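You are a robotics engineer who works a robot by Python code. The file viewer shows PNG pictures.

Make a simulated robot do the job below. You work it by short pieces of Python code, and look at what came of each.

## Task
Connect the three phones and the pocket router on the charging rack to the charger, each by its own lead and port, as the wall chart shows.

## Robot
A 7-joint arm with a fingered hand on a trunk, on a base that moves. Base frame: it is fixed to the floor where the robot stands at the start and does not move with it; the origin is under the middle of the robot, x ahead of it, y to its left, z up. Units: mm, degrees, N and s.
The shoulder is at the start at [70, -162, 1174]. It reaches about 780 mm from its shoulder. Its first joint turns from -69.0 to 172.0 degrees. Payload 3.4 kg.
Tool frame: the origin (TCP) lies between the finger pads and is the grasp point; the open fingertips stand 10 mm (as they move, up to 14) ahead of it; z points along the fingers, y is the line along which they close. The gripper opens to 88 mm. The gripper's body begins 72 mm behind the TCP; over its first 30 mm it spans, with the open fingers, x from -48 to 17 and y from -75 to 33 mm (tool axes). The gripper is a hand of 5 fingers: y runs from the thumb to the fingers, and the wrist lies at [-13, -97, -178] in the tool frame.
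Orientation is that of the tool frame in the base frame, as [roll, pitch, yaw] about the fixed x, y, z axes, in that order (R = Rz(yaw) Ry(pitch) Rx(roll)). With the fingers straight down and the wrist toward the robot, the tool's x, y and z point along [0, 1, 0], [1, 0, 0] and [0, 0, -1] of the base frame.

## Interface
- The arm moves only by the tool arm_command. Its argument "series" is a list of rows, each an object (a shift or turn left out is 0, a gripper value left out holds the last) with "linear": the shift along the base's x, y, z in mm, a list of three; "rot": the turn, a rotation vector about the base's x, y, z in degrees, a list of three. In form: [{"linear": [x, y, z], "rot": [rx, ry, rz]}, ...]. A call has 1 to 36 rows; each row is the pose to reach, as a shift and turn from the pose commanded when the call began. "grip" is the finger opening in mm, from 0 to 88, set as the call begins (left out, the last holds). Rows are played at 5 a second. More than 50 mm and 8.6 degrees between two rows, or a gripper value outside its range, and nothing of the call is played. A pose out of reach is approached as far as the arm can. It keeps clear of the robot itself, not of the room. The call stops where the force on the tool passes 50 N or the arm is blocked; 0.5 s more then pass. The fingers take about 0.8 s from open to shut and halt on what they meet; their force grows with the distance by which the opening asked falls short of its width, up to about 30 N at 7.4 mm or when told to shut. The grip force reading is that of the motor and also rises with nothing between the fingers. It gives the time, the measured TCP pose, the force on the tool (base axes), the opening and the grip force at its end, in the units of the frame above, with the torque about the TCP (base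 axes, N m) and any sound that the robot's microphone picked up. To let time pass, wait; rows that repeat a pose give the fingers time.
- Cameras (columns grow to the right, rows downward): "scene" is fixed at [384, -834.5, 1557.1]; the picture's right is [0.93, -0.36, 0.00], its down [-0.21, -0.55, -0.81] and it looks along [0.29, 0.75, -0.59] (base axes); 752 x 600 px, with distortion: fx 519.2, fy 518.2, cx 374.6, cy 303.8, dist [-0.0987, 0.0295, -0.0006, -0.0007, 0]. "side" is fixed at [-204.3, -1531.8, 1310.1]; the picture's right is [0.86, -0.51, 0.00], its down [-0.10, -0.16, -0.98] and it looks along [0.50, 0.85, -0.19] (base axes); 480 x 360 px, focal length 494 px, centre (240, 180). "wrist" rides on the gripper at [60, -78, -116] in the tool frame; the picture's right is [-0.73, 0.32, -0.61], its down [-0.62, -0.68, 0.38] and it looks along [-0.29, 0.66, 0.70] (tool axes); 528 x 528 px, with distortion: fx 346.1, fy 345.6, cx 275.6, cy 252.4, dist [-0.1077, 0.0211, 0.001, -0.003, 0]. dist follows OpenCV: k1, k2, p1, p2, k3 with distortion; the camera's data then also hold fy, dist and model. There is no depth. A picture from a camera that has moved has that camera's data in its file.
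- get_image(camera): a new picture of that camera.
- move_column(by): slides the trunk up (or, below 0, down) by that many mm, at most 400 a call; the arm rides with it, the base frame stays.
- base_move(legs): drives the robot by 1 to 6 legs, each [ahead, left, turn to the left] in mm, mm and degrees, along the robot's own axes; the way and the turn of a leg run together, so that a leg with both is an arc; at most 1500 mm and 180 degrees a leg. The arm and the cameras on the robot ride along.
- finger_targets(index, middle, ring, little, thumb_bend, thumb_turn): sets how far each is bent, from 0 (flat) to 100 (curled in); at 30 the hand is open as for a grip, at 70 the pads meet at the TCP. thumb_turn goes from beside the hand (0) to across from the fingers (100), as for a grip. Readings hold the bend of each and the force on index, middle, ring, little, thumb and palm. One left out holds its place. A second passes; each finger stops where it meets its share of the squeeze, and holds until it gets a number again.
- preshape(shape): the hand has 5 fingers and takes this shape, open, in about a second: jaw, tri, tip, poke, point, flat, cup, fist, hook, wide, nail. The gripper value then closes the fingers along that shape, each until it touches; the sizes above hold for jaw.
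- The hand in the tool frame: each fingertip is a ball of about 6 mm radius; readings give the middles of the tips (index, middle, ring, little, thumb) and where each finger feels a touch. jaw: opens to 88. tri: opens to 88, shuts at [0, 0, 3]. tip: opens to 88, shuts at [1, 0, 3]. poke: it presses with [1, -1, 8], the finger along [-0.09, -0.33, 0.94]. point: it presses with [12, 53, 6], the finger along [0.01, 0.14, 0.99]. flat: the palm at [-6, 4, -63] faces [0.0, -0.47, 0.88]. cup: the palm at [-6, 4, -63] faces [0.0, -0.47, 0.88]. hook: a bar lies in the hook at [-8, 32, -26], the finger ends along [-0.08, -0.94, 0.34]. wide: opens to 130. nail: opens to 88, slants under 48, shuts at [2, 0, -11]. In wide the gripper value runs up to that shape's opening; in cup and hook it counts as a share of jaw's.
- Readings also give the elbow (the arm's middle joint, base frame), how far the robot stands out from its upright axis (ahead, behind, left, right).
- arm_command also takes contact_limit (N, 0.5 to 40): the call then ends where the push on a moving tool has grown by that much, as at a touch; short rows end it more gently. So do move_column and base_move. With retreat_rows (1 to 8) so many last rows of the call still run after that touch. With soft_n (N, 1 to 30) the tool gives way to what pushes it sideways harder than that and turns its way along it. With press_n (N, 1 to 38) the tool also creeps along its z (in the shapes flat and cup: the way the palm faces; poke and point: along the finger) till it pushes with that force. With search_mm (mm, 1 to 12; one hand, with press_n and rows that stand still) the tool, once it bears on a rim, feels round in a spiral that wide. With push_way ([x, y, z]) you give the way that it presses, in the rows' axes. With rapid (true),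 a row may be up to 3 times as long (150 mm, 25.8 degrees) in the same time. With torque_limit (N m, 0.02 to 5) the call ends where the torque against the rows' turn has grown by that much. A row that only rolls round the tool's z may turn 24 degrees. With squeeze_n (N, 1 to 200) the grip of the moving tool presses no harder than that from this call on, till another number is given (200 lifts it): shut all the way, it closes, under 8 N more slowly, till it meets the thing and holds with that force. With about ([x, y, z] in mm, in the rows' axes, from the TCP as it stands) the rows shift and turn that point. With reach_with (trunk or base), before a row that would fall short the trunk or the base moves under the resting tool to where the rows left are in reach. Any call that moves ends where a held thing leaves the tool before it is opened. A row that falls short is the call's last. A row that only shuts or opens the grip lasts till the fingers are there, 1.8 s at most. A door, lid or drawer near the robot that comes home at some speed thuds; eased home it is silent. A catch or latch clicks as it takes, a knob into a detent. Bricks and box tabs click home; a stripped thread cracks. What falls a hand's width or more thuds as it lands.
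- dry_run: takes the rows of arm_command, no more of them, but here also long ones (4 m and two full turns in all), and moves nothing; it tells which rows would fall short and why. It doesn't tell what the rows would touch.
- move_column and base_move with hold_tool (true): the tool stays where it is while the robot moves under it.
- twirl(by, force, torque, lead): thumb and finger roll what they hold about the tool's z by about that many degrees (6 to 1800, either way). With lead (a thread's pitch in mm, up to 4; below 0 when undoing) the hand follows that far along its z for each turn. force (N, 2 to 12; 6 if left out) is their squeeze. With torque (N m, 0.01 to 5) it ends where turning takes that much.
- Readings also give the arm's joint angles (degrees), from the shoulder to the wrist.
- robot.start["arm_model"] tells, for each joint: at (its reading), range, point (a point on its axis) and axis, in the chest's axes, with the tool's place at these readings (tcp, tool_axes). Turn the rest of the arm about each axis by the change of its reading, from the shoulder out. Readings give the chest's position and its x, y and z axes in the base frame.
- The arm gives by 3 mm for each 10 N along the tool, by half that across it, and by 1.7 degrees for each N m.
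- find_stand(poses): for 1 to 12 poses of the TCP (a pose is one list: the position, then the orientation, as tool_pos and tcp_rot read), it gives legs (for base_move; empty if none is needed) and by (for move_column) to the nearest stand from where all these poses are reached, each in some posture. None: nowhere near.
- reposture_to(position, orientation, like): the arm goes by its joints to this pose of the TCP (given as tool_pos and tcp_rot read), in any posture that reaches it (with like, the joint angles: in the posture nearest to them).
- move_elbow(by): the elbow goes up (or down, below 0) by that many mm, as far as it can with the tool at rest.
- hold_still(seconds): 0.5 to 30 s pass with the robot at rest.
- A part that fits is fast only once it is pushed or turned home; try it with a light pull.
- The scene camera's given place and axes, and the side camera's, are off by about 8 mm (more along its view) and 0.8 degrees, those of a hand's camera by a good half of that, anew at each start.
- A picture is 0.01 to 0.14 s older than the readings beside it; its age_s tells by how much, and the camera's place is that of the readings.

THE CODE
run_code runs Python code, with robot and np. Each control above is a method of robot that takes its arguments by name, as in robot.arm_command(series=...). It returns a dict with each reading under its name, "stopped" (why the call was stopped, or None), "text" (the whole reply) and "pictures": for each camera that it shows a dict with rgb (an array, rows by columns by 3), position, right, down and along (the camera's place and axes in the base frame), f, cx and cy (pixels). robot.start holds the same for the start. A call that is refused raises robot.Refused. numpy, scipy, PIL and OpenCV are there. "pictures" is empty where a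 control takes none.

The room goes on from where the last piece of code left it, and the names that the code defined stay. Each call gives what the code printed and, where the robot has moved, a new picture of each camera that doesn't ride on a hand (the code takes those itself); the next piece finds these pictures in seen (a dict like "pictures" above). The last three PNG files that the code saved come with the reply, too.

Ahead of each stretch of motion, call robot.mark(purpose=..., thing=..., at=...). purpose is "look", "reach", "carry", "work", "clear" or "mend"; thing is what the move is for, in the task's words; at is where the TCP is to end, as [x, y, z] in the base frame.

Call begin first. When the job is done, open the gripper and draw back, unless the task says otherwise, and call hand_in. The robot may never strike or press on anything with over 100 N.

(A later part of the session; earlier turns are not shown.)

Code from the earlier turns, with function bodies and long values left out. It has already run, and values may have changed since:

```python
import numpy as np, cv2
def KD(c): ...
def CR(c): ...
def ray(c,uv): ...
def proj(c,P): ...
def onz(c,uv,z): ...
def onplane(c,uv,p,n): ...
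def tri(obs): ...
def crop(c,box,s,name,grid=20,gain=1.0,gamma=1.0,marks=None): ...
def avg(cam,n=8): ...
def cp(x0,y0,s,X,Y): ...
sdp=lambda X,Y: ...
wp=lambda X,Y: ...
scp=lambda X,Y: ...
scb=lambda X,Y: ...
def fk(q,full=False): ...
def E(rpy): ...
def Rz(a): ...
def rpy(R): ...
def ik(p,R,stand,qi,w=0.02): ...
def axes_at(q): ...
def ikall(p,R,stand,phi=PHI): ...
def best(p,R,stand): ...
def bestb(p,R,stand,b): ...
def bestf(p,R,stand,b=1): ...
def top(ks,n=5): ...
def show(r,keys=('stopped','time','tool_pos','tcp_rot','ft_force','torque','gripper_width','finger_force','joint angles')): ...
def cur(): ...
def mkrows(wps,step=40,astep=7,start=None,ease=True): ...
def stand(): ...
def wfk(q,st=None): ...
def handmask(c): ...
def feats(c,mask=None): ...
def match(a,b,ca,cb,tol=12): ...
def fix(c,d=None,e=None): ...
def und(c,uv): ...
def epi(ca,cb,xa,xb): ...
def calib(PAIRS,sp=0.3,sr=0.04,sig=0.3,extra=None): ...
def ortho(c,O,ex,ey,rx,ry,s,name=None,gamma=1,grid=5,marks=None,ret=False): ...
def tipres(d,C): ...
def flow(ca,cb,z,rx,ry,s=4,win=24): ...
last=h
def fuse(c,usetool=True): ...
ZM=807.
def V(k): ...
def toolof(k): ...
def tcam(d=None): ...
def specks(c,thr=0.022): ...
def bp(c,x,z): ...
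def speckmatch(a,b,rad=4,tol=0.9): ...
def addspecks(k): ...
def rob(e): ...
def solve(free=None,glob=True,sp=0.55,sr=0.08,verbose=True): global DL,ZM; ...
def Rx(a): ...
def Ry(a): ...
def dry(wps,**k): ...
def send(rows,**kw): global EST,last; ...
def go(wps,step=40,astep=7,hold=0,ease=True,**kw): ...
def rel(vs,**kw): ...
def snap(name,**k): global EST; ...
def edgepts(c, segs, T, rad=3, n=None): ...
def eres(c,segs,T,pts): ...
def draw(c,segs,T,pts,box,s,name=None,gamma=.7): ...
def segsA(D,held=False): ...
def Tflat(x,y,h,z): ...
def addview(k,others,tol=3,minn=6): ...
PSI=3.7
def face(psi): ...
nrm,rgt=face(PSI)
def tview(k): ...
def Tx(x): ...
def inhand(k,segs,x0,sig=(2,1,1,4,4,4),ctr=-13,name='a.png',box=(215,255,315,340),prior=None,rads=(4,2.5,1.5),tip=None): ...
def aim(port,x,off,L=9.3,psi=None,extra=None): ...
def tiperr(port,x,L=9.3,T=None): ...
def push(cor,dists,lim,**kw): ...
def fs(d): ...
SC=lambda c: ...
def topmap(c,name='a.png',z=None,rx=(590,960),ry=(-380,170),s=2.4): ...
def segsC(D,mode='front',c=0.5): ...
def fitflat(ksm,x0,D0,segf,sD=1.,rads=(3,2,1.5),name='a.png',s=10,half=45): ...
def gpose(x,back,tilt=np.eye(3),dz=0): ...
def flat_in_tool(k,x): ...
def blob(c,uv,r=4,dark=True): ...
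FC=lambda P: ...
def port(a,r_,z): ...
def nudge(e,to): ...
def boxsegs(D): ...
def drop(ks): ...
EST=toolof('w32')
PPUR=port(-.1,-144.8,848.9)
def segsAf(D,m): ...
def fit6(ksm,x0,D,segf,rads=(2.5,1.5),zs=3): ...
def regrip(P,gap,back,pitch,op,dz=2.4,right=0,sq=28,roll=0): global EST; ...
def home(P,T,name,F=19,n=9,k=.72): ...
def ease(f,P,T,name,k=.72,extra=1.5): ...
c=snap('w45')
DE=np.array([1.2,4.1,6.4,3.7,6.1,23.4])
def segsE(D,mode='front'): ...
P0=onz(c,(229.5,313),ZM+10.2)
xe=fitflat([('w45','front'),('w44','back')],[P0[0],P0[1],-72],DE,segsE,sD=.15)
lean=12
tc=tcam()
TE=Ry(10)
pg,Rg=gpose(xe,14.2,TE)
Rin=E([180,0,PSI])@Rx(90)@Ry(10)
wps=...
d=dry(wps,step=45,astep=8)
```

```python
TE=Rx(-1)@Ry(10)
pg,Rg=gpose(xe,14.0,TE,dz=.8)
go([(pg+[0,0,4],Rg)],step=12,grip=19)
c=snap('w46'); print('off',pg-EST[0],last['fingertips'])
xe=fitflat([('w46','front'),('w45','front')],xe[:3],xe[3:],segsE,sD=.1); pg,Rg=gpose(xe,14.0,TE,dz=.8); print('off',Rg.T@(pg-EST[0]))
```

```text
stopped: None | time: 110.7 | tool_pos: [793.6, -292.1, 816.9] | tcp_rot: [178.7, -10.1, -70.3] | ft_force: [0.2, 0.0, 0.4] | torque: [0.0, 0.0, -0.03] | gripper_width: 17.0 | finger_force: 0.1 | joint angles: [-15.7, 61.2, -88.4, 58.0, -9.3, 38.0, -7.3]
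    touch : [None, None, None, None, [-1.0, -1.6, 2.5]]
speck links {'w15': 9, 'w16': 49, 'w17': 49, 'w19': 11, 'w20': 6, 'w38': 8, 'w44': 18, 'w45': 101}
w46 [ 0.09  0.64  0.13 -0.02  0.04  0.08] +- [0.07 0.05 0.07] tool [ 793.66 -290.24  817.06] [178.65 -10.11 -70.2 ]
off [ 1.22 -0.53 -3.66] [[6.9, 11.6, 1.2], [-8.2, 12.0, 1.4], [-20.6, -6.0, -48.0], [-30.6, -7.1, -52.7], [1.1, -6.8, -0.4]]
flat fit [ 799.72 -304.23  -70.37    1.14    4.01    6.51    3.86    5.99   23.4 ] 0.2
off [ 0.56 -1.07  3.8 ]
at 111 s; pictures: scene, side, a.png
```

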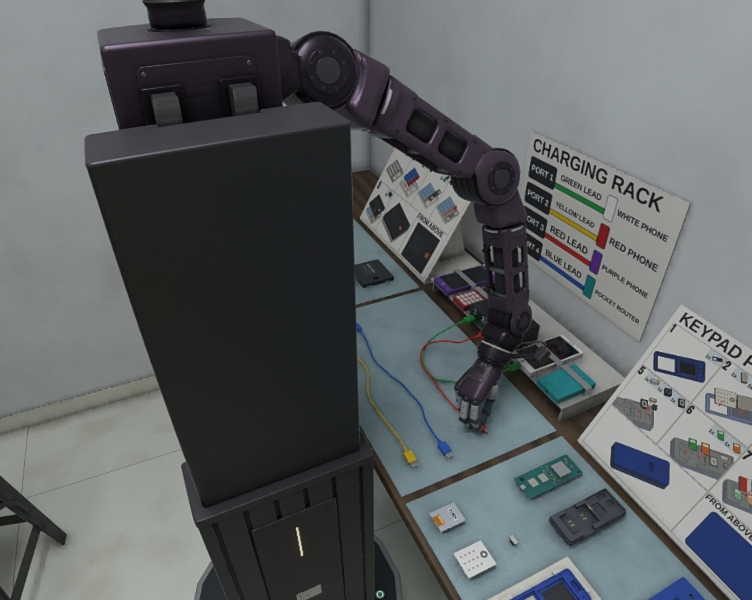

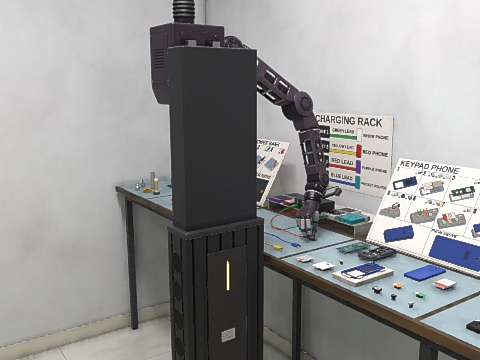

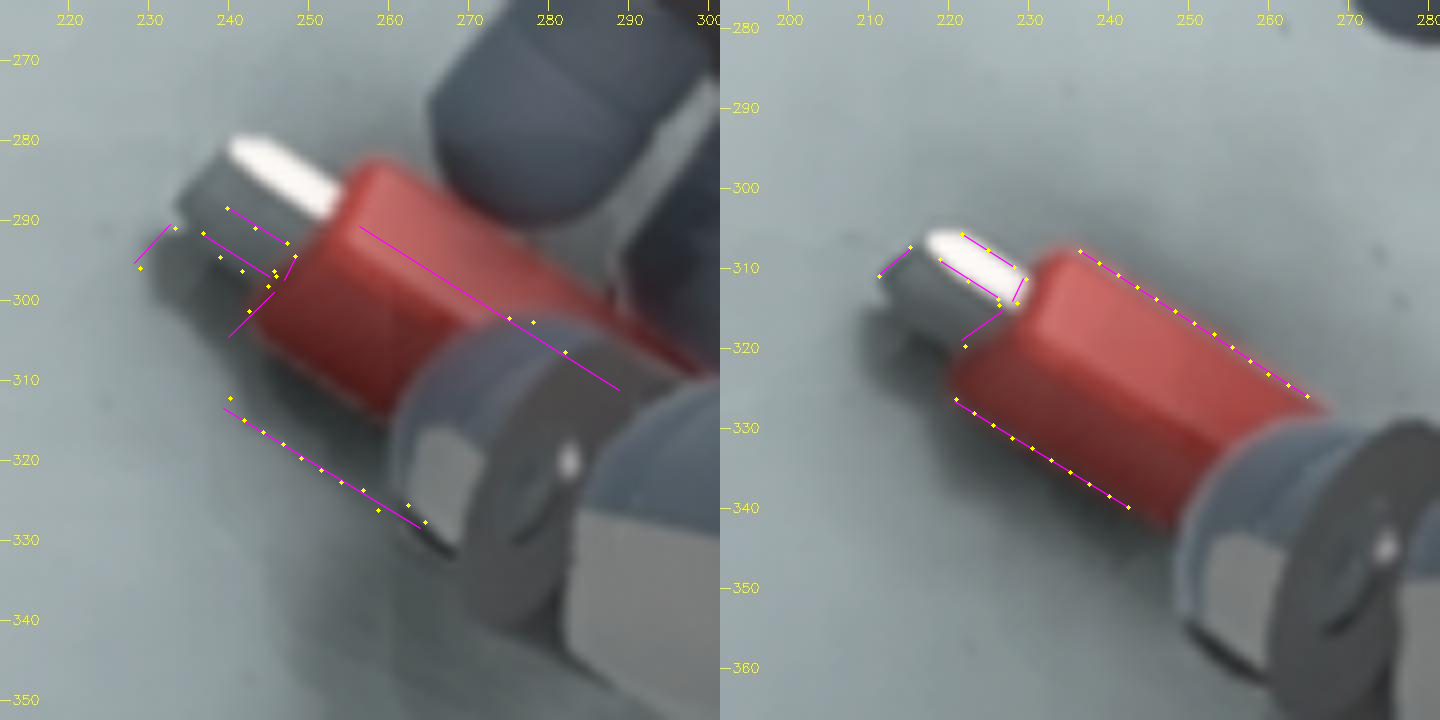

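```python
last=robot.hold_still(seconds=0.5); print(last['fingertips'],last['gripper_width'],last.get('touch'))
c=snap('w47')
P0=onz(c,(253,288),ZM+10.2); print(P0)
DE=np.array([1.15,4.02,6.5,3.8,6.0,23.4])
xe=fitflat([('w47','front')],[P0[0],P0[1],-70.5],DE,segsE,sD=.05,rads=(4,3,2,1.5)); pg,Rg=gpose(xe,14.0,TE,dz=.8); print('off',Rg.T@(pg-EST[0]))
```

```text
[[7.4, 15.4, 4.4], [-7.9, 15.1, 3.0], [-21.0, -6.0, -46.6], [-30.7, -7.3, -51.8], [0.3, -18.1, 2.3]] 18.1 None
speck links {'w15': 9, 'w16': 49, 'w17': 49, 'w19': 11, 'w20': 6, 'w38': 7, 'w44': 18, 'w45': 102, 'w46': 117}
w47 [ 0.01  0.64  0.14 -0.02  0.05  0.09] +- [0.06 0.04 0.06] tool [ 793.93 -290.5   816.83] [178.64 -10.11 -70.19]
[ 795.47 -305.68  813.3 ]
flat fit [ 794.78 -305.34  -73.02    1.16    4.02    6.52    3.85    6.04   23.4 ] 0.06
off [-0.17  3.46  3.51]
at 111 s; pictures: scene, side, a.png
```

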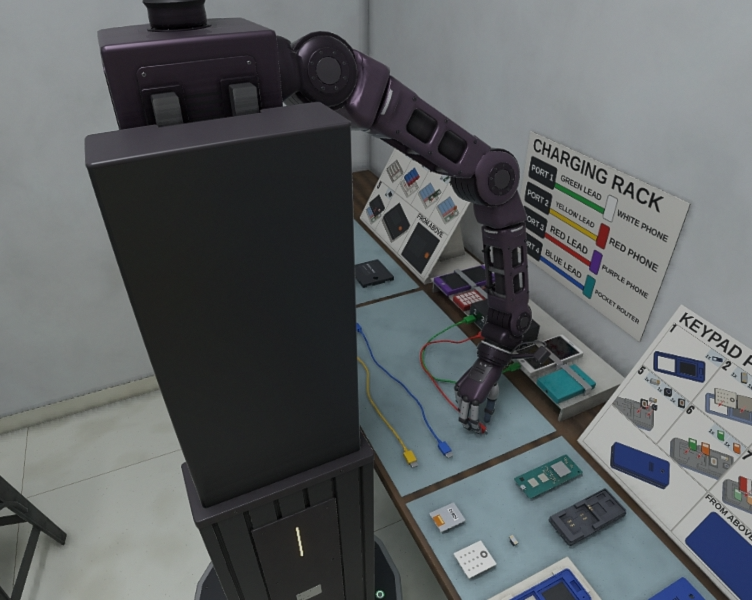

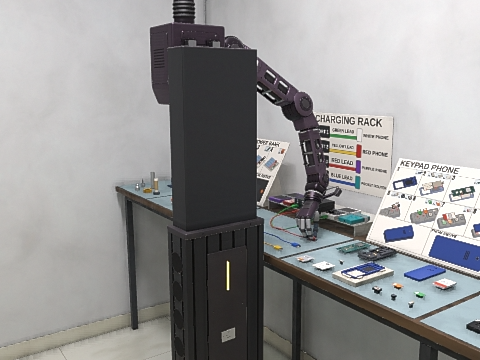

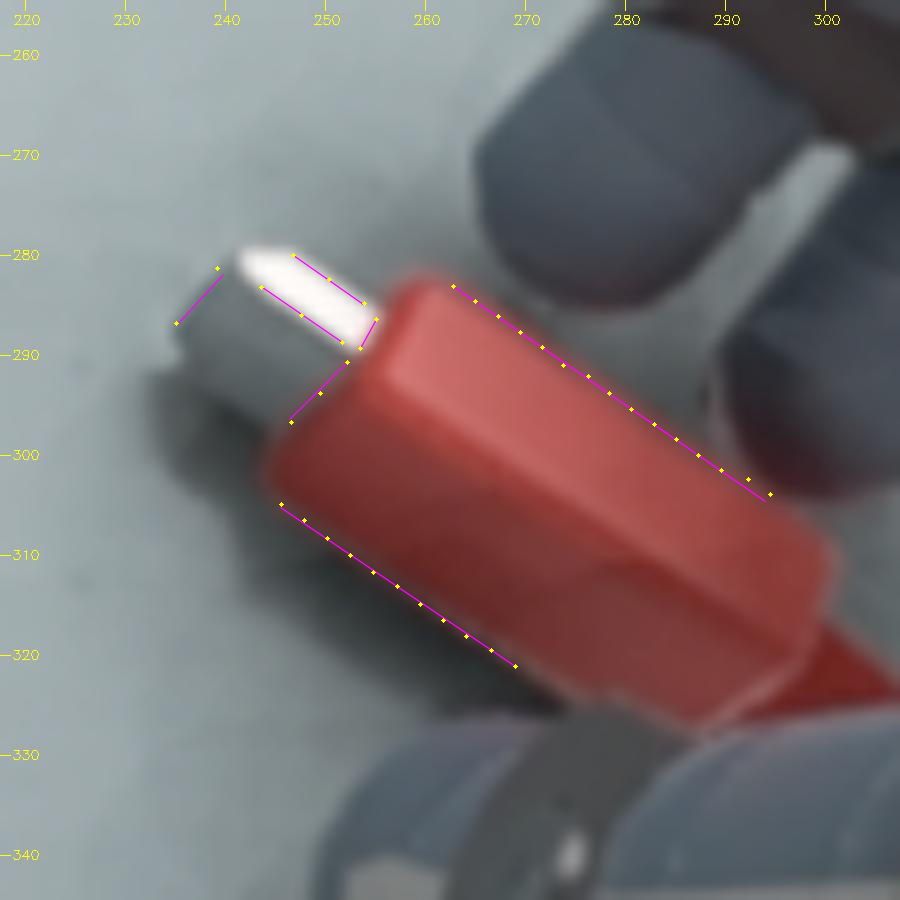

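```python
pg,Rg=gpose(xe,13.8,TE,dz=.6); d=(pg-EST[0])*[.8,.8,1]; print(d)
go([(EST[0]+d*[1,1,.6],Rg),(EST[0]+d,Rg)],step=10)
send([{'linear':[0,0,0]}]*4,grip=0,squeeze_n=20,press_n=3)
print(last['finger forces'],last['fingertips'])
c=snap('w48')
pri=flat_in_tool('w48',xe); print(pri); pri[1]=0
xh=inhand('w48',segsE(DE,'held'),pri,sig=(2,.8,.5,4,3,5),prior=pri,tip=6.5)
```

```text
[-2.54 -1.31 -3.63]
stopped: None | time: 111.8 | tool_pos: [790.8, -292.9, 814.2] | tcp_rot: [179.3, -10.0, -73.0] | ft_force: [-0.3, 0.0, -0.1] | torque: [0.0, 0.0, 0.04] | gripper_width: 18.1 | finger_force: 0.0 | joint angles: [-17.1, 60.5, -86.9, 57.0, -7.0, 38.3, -7.8]
stopped: None | time: 114.4 | tool_pos: [792.1, -293.2, 813.9] | tcp_rot: [179.4, -10.0, -73.0] | ft_force: [-0.7, 0.6, 3.2] | torque: [-0.01, 0.03, -0.06] | gripper_width: 0.0 | finger_force: 20.4 | joint angles: [-17.2, 60.2, -86.8, 56.4, -7.0, 38.5, -7.9]
    mean force : [-0.32, 0.7, 2.5]
    touch : [[10.5, 1.1, 3.5], [-5.9, 4.9, 3.1], None, None, [1.8, -7.1, 2.7]]
[10.0, 11.8, 0.0, 0.1, 20.9, 0.0] [[11.2, 3.9, 4.0], [-5.9, 7.1, 3.1], [-20.8, -3.3, -55.7], [-30.6, -4.8, -59.3], [1.0, -9.3, 3.2]]
speck links {'w15': 6, 'w16': 46, 'w17': 45, 'w19': 9, 'w20': 6, 'w38': 7, 'w44': 16, 'w45': 93, 'w46': 97, 'w47': 102}
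w48 [ 0.22 -1.28  0.76 -0.01 -0.03  0.03] +- [0.06 0.04 0.05] tool [ 791.69 -291.24  813.44] [179.33  -9.97 -72.82]
[13.43  1.14  6.74  0.64 -9.97  0.08]
w48 in hand [ 14.49  -0.95   7.86   2.34 -14.05  -1.57] +- [0.26 0.38 0.53 1.45 1.53 1.11] res 0.36 centre [ 1.88 -0.61  4.7 ] tip [20.79 -1.13  9.44]
at 114 s; pictures: scene, side, a.png
```

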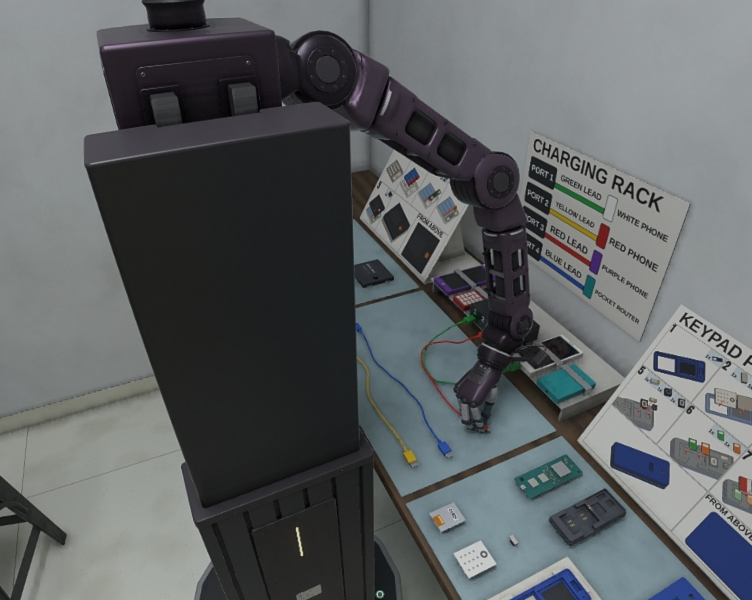

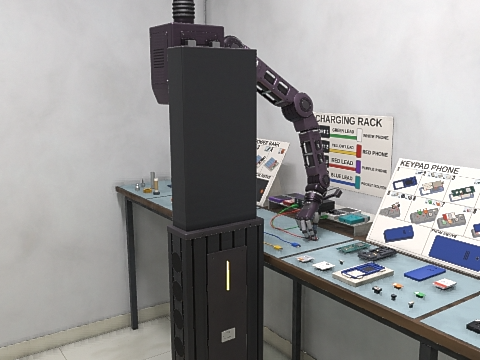

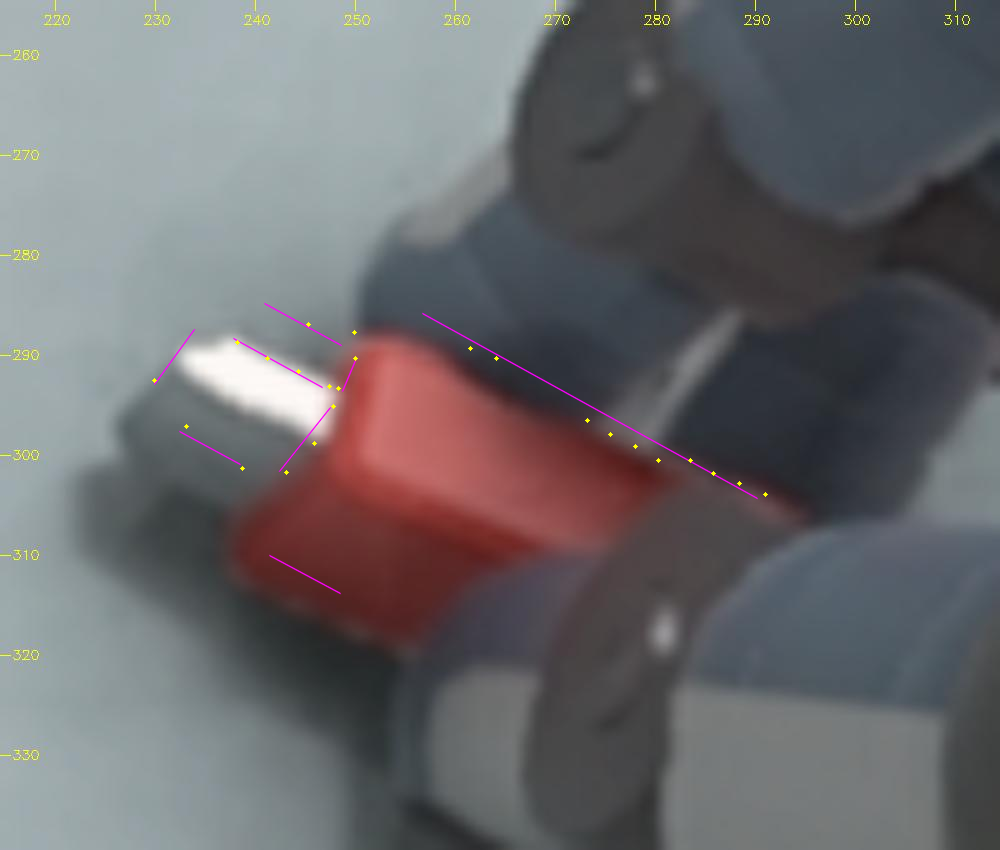

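```python
robot.mark(purpose='mend',thing='red lead, phone plug: even out the grip',at=[float(v) for v in EST[0]])
xdir=EST[1][:,0]*[1,1,0]
rel([[0,0,1.6]+1.2*xdir]*3,grip=17)
print(last['fingertips'],last.get('touch'))
c=snap('w49')
P0=onz(c,(247.5,296),ZM+10.2); crop(c,(215,255,315,340),10,'b.png',10,gamma=.7)
xe=fitflat([('w49','front')],[P0[0],P0[1],-62],DE,segsE,sD=.05,rads=(4,3,2,1.5)); print(flat_in_tool('w49',xe))
```

```text
stopped: None | time: 115.4 | tool_pos: [791.3, -293.6, 814.1] | tcp_rot: [179.3, -10.0, -73.0] | ft_force: [-1.1, -0.2, 0.0] | torque: [0.0, 0.02, -0.02] | gripper_width: 19.1 | finger_force: 0.0 | joint angles: [-17.4, 60.5, -86.8, 56.9, -6.9, 38.3, -8.0]
    mean force : [0.19, -0.14, -0.14]
[[8.6, 16.2, 3.4], [-6.6, 15.8, 2.9], [-21.0, -7.0, -49.1], [-30.9, -7.3, -54.7], [-0.4, -16.3, 1.8]] None
speck links {'w15': 7, 'w16': 48, 'w17': 48, 'w19': 11, 'w20': 8, 'w38': 7, 'w44': 16, 'w45': 99, 'w46': 106, 'w47': 108, 'w48': 108}
w49 [-0.3   0.68  0.1   0.03 -0.    0.09] +- [0.05 0.03 0.05] tool [ 792.26 -292.45  814.48] [179.29  -9.98 -72.81]
flat fit [ 797.92 -307.09  -72.19    1.16    4.04    6.52    3.89    6.07   23.4 ] 0.12
[14.5  -1.18  7.92  0.83 -9.97 -0.75]
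at 115 s; pictures: scene, side, b.png, a.png
```

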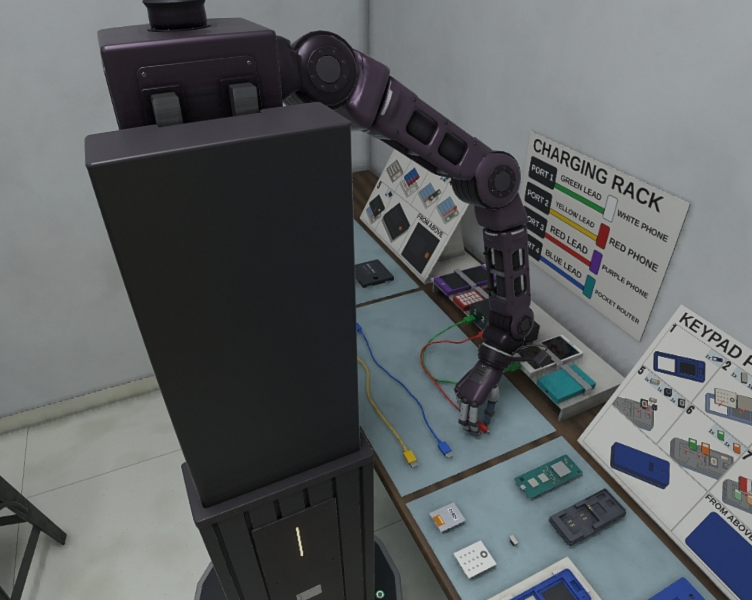

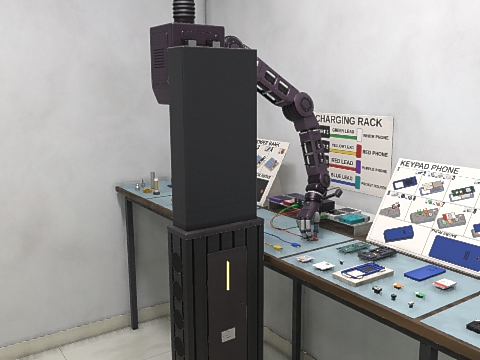

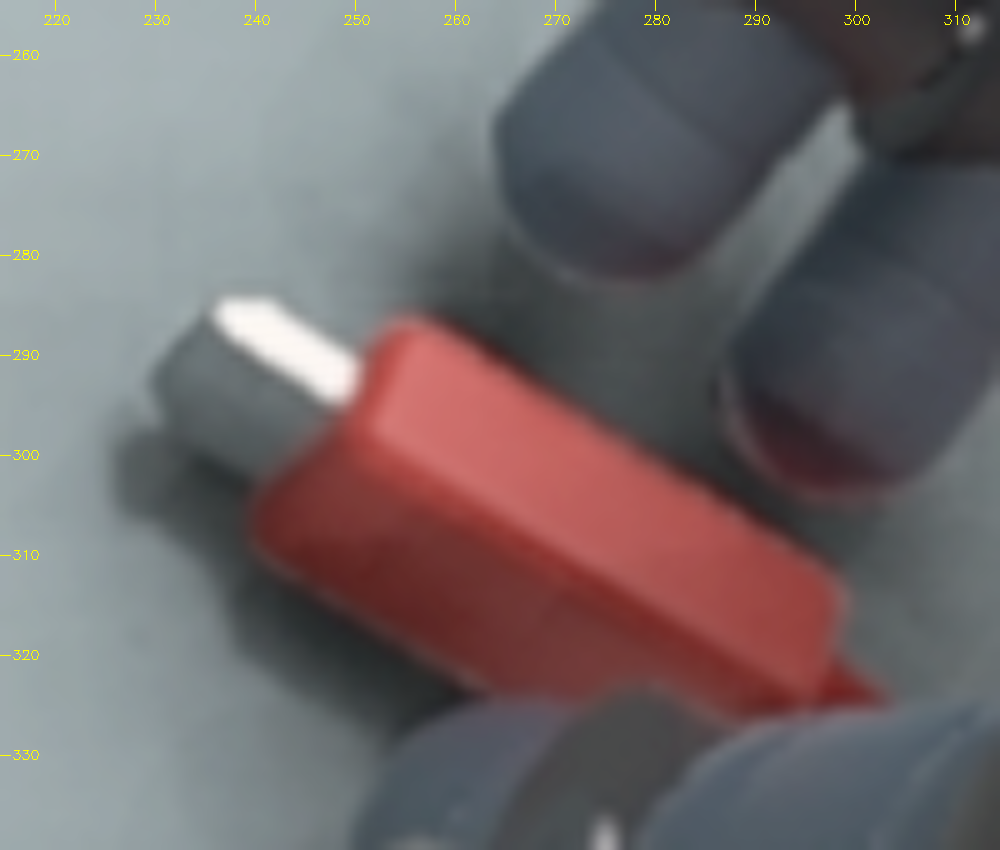

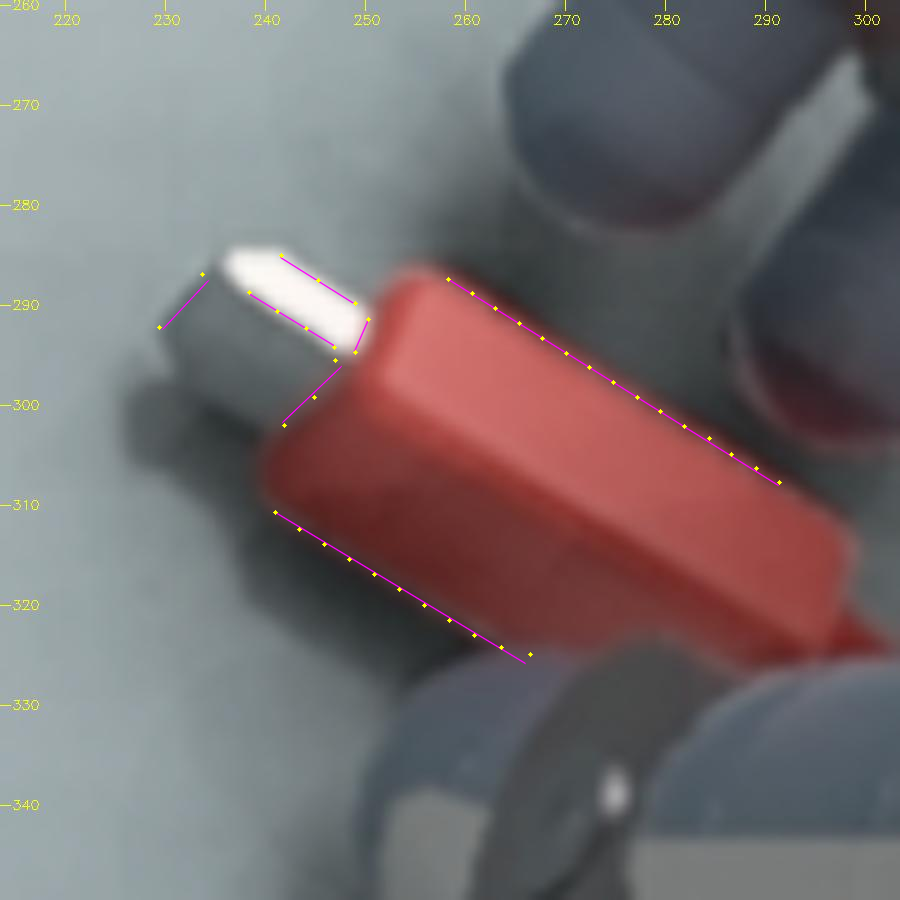

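```python
robot.mark(purpose='reach',thing='red lead, small plug',at=[792,-293,814])
r=send([{'linear':[0,0,0]}]*4,grip=0,squeeze_n=20)
print(last['fingertips'],last['finger forces'])
snap('w50')
pri=flat_in_tool('w50',xe); print(pri)
pri2=pri.copy(); pri2[1]=-0.5
xh=inhand('w50',segsE(DE,'held'),pri2,tip=6.5)
crop(V('w50'),(150,180,400,430),4,'b.png',gamma=.7)
```

```text
stopped: None | time: 117.2 | tool_pos: [791.3, -293.6, 814.0] | tcp_rot: [179.3, -10.0, -73.0] | ft_force: [0.1, -0.7, 0.9] | torque: [0.04, -0.02, -0.01] | gripper_width: 4.1 | finger_force: 19.8 | joint angles: [-17.4, 60.5, -86.8, 56.9, -6.9, 38.3, -8.0]
    mean force : [-0.1, -0.16, 0.14]
    touch : [[3.6, 3.9, 3.3], [-8.7, 1.5, 2.3], None, None, [0.2, -5.0, 1.9]]
[[3.9, 6.8, 3.9], [-8.1, 4.3, 2.5], [-21.1, -5.9, -51.1], [-29.8, -5.8, -57.0], [0.6, -9.0, 1.9]] [9.5, 8.1, 0.1, 0.0, 17.8, 0.0]
speck links {'w15': 6, 'w16': 47, 'w17': 47, 'w19': 10, 'w20': 7, 'w38': 8, 'w44': 16, 'w45': 98, 'w46': 105, 'w47': 107, 'w48': 108, 'w49': 118}
w50 [-0.31  0.75  0.11  0.02 -0.    0.09] +- [0.04 0.03 0.04] tool [ 792.2  -292.4   814.43] [179.29  -9.99 -72.81]
[14.57 -1.22  7.89  0.83 -9.98 -0.76]
w50 in hand [14.76 -1.02  6.72  5.   -8.79 -0.75] +- [0.33 0.53 0.76 1.15 1.65 1.18] res 0.27 centre [ 1.91 -0.85  4.73] tip [21.18 -1.1   7.71]
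at 118 s; pictures: scene, side, a.png, b.png
```

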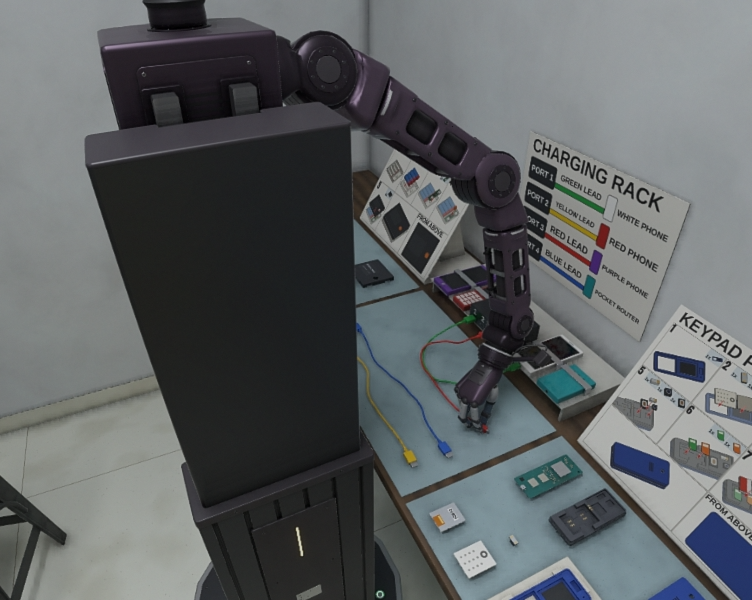

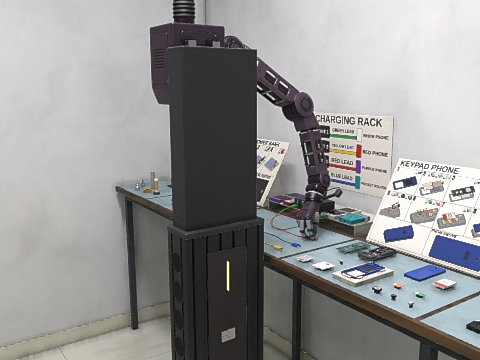

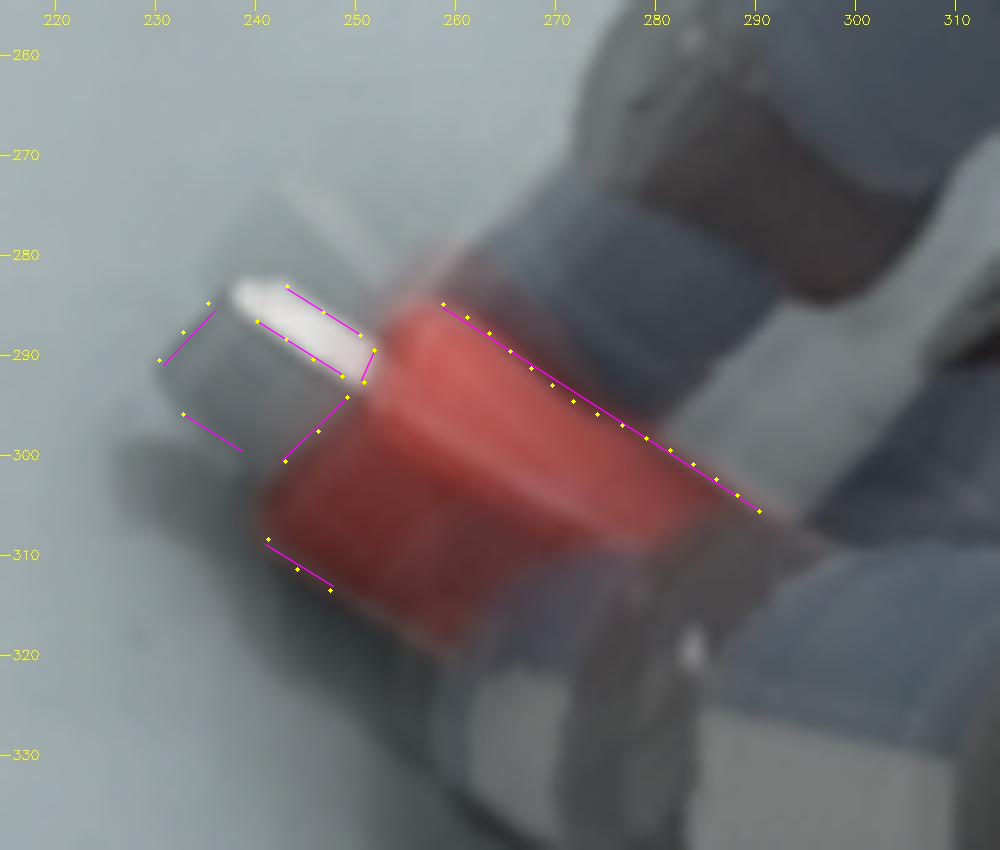

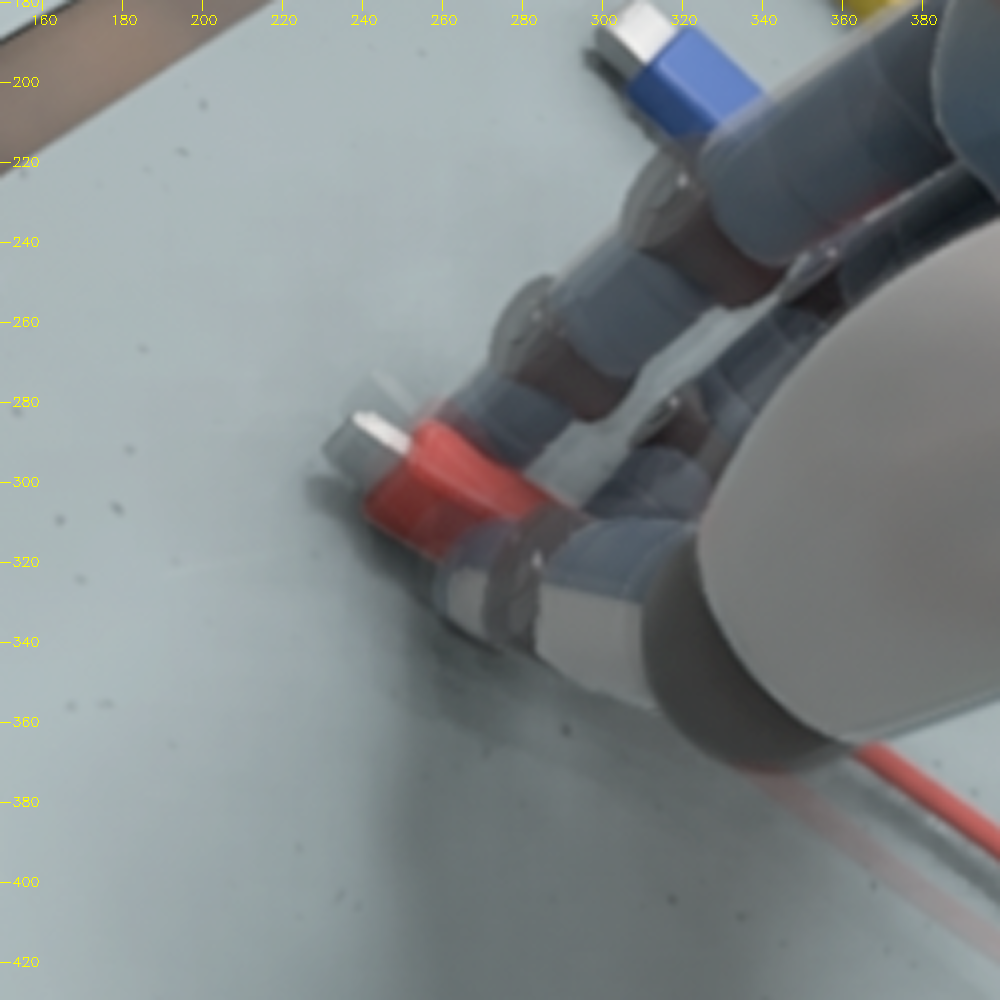

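```python
drop(['w50']); snap('w50')
xh=inhand('w50',segsE(DE,'held'),pri2,tip=6.5)
crop(V('w50'),(150,180,400,430),4,'b.png',gamma=.7)
crop(V('w49'),(150,180,400,430),4,'c.png',gamma=.7)
```

```text
speck links {'w15': 7, 'w16': 48, 'w17': 48, 'w19': 10, 'w20': 8, 'w38': 8, 'w44': 16, 'w45': 100, 'w46': 108, 'w47': 111, 'w48': 111, 'w49': 121}
w50 [-0.33  0.73  0.08  0.02  0.    0.08] +- [0.04 0.03 0.04] tool [ 792.18 -292.4   814.41] [179.29  -9.98 -72.82]
w50 in hand [14.83 -1.25  6.48  6.58 -8.42 -1.11] +- [0.33 0.51 0.75 1.06 1.66 1.19] res 0.24 centre [ 1.97 -1.    4.58] tip [21.26 -1.37  7.44]
at 118 s; pictures: a.png, b.png, c.png
```

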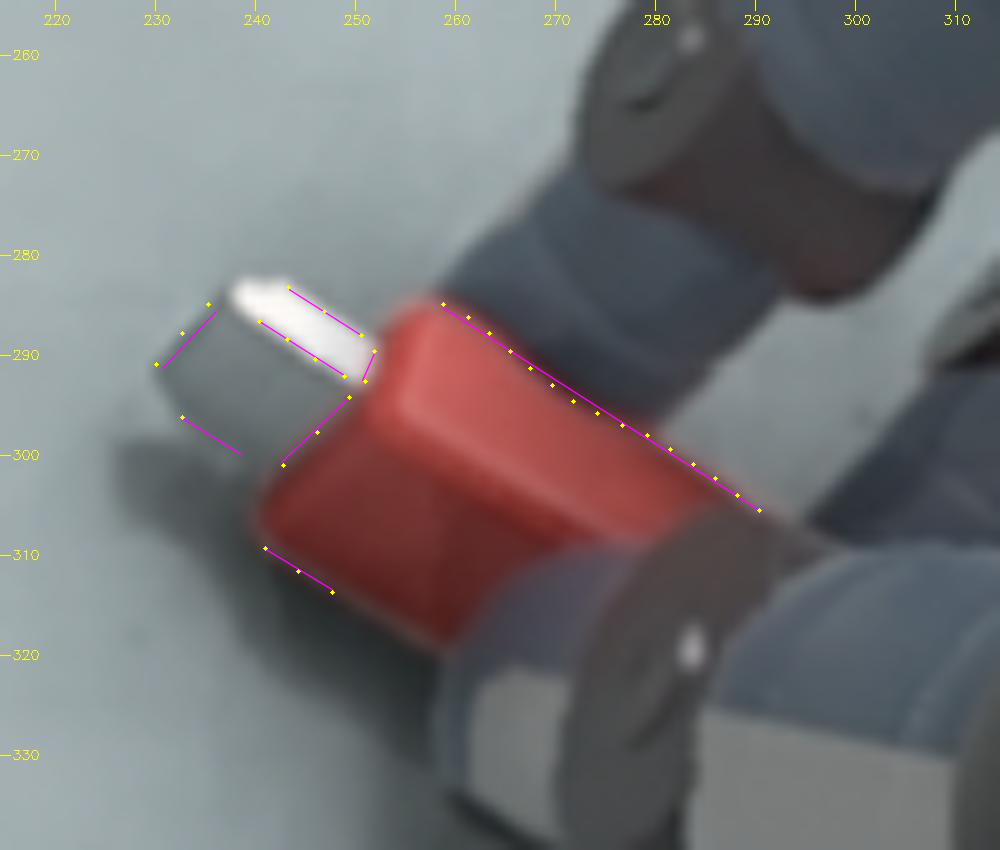

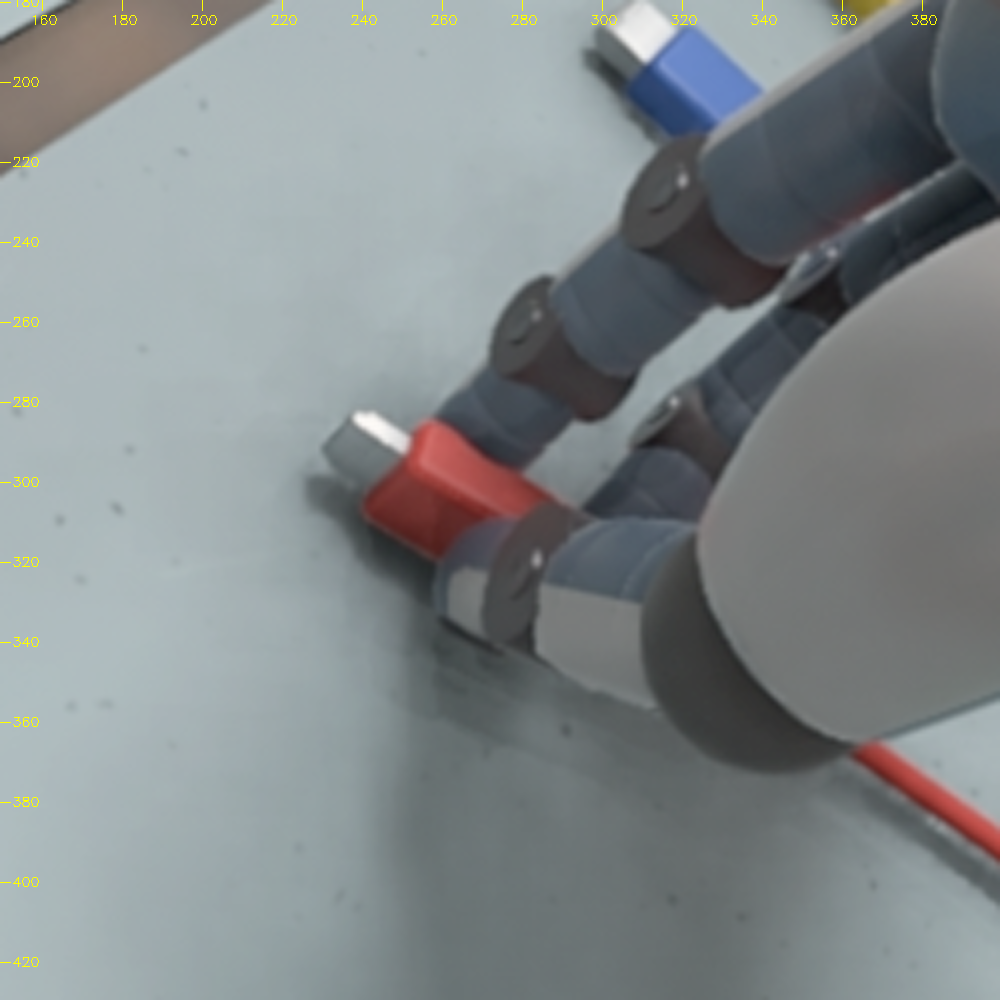

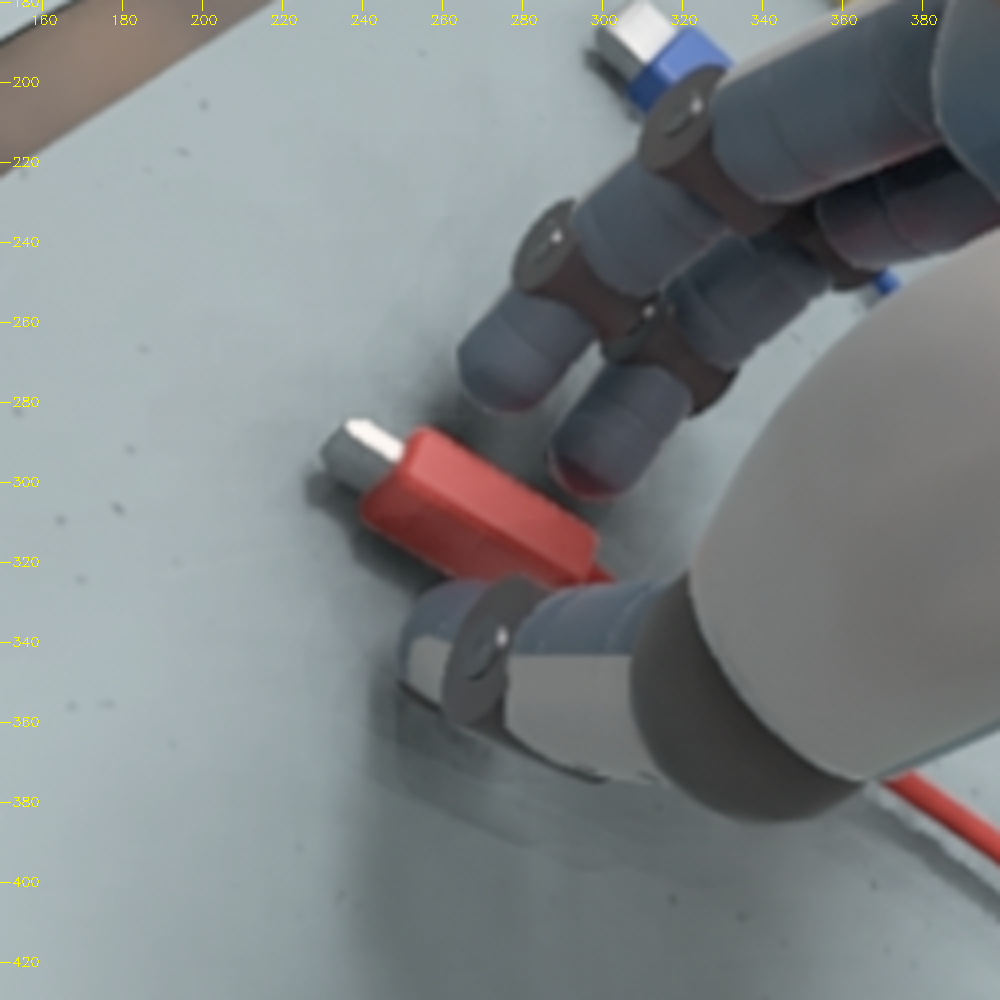

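```python
pt,Rt=aim(PPUR,xh,15,L=6.5,extra=Rx(90)); print(pt,rpy(Rt),FC(pt))
p0,R0=EST
wps=[(p0+[0,3,28],R0),([790,-190,885],E([180,0,-30])@Rx(15)@TE),([790,-50,890],E([180,0,0])@Rx(50)@TE),([805,60,872],Rt),(pt+[0,0,1.5],Rt)]
d=dry(wps); print(d['text'])
S=avg('scene',6); topmap(SC(S),'c.png')
```

```text
[867.48  90.76 848.43] [-96.51   0.14  -4.79] [ -37.24 -140.48  848.43]
22 rows: every row is in reach
every row is in reach
fingertips at the last pose, as now bent (base frame): [[875.0, 92.0, 843.0], [855.0, 92.0, 845.0], [842.0, 37.0, 860.0], [831.0, 34.0, 861.0], [867.0, 92.0, 857.0]]
at 118 s; pictures: scene, side, c.png
```

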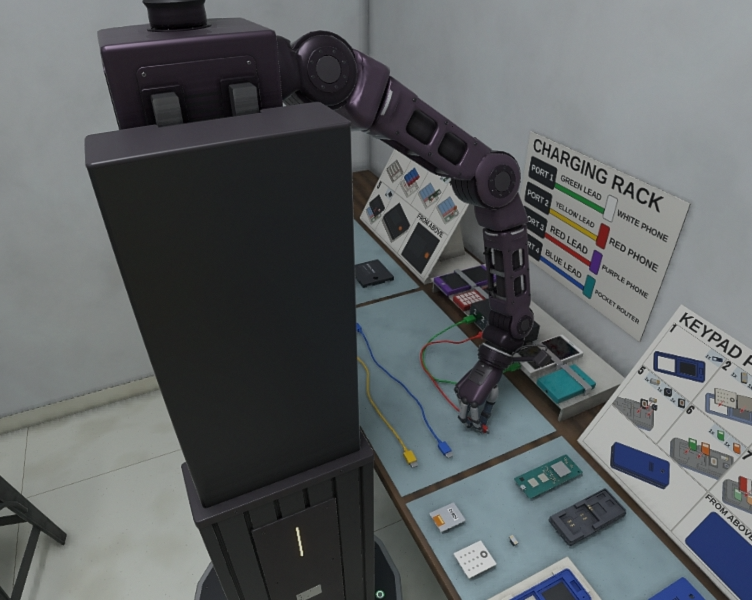

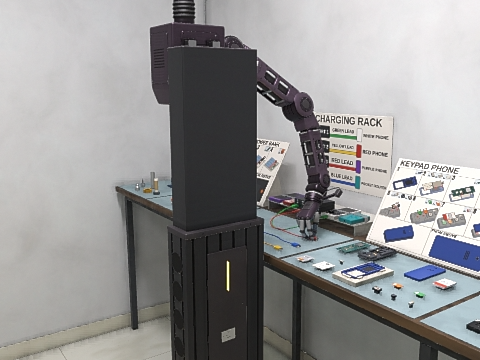

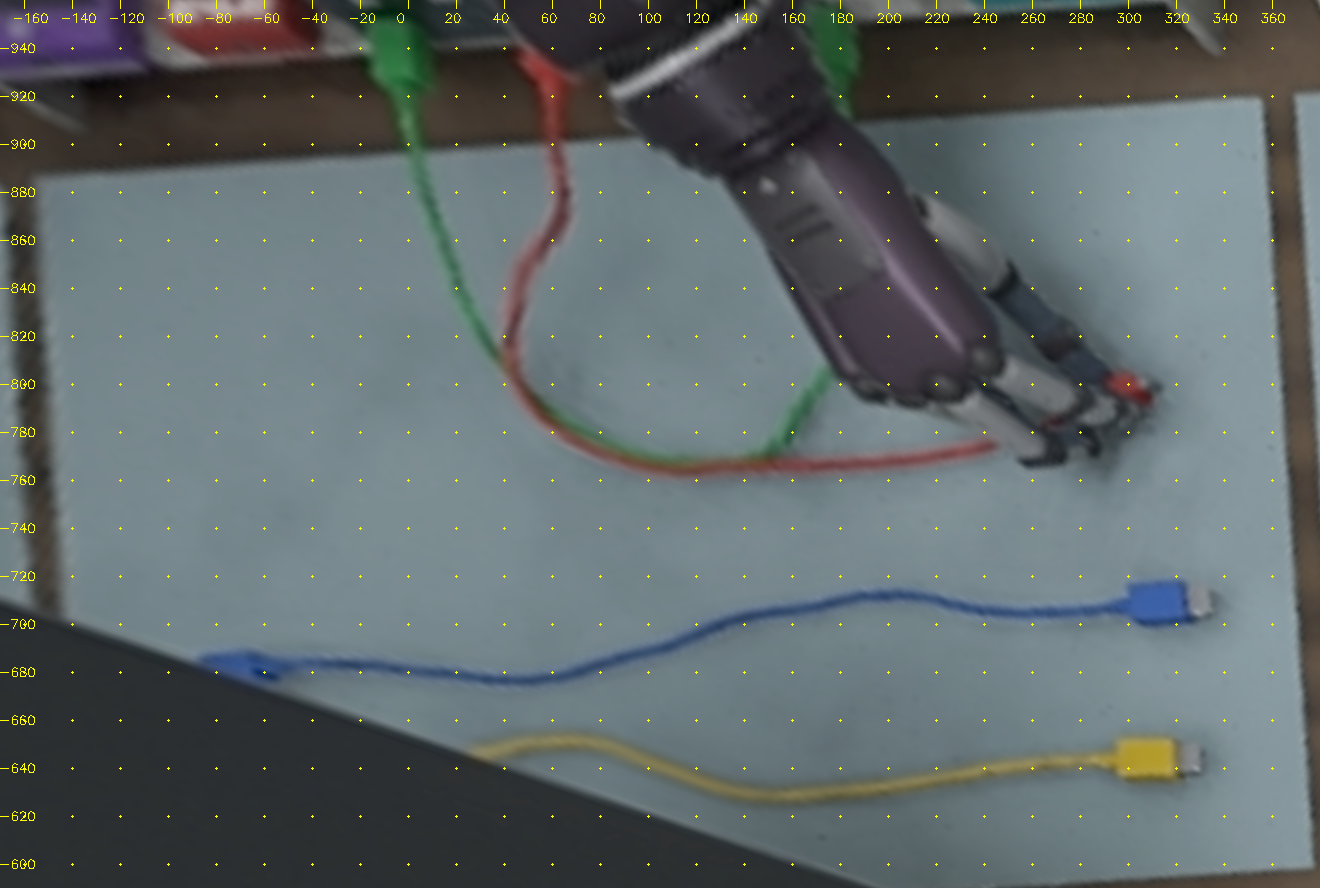

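```python
robot.mark(purpose='carry',thing='red lead, small plug to purple phone',at=[float(v) for v in pt+15*nrm])
wps=[(p0+[0,3,28],R0),([790,-190,885],E([180,0,-30])@Rx(15)@TE),([790,-50,890],E([180,0,0])@Rx(50)@TE),([815,62,874],Rt),(pt-8*nrm+[0,0,8],Rt)]
r=go(wps,hold=1)
print(last['fingertips'],last['finger forces'],last.get('touch'))
snap('w51')
xh=inhand('w51',segsE(DE,'held'),xh,tip=6.5); tiperr(PPUR,xh,6.5)
crop(V('w51'),(0,0,528,528),2,'b.png',gamma=.7)
```

```text
stopped: None | time: 124.1 | tool_pos: [857.7, 89.9, 857.5] | tcp_rot: [-96.7, 0.6, -5.1] | ft_force: [0.3, 0.1, -0.3] | torque: [0.01, -0.01, -0.02] | gripper_width: 0.0 | finger_force: 20.1 | joint angles: [-30.0, 45.3, -14.1, 65.3, -137.6, -13.0, 13.1]
    touch : [[8.3, 3.7, 4.6], [-9.5, 3.2, 5.1], None, None, [1.6, -4.0, 3.2]]
[[7.8, 5.8, 4.0], [-10.2, 4.0, 2.7], [-20.5, -4.0, -54.4], [-31.1, -4.2, -58.8], [1.1, -7.0, 1.8]] [11.6, 9.9, 0.0, 0.0, 18.6, 0.1] [[8.3, 3.7, 4.6], [-9.5, 3.2, 5.1], None, None, [1.6, -4.0, 3.2]]
speck links {'w3': 6, 'w8': 6, 'w9': 6, 'w32': 8, 'w33': 7, 'w34': 7}
w51 [-0.26  0.45  0.98  0.06 -0.07 -0.09] +- [0.09 0.12 0.15] tool [858.27  90.95 858.2 ] [-96.64   0.54  -5.17]
w51 in hand [16.63 -1.22  6.35 12.69 -4.98 -0.26] +- [0.3  0.51 0.74 1.36 1.82 1.37] res 0.32 centre [ 3.68 -1.16  5.22] tip [23.11 -1.25  6.91]
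tip: ahead -22.40 right 0.18 up 9.52 plug rpy vs port [96.11 -0.85  3.9 ]
at 124 s; pictures: scene, side, a.png, b.png
```

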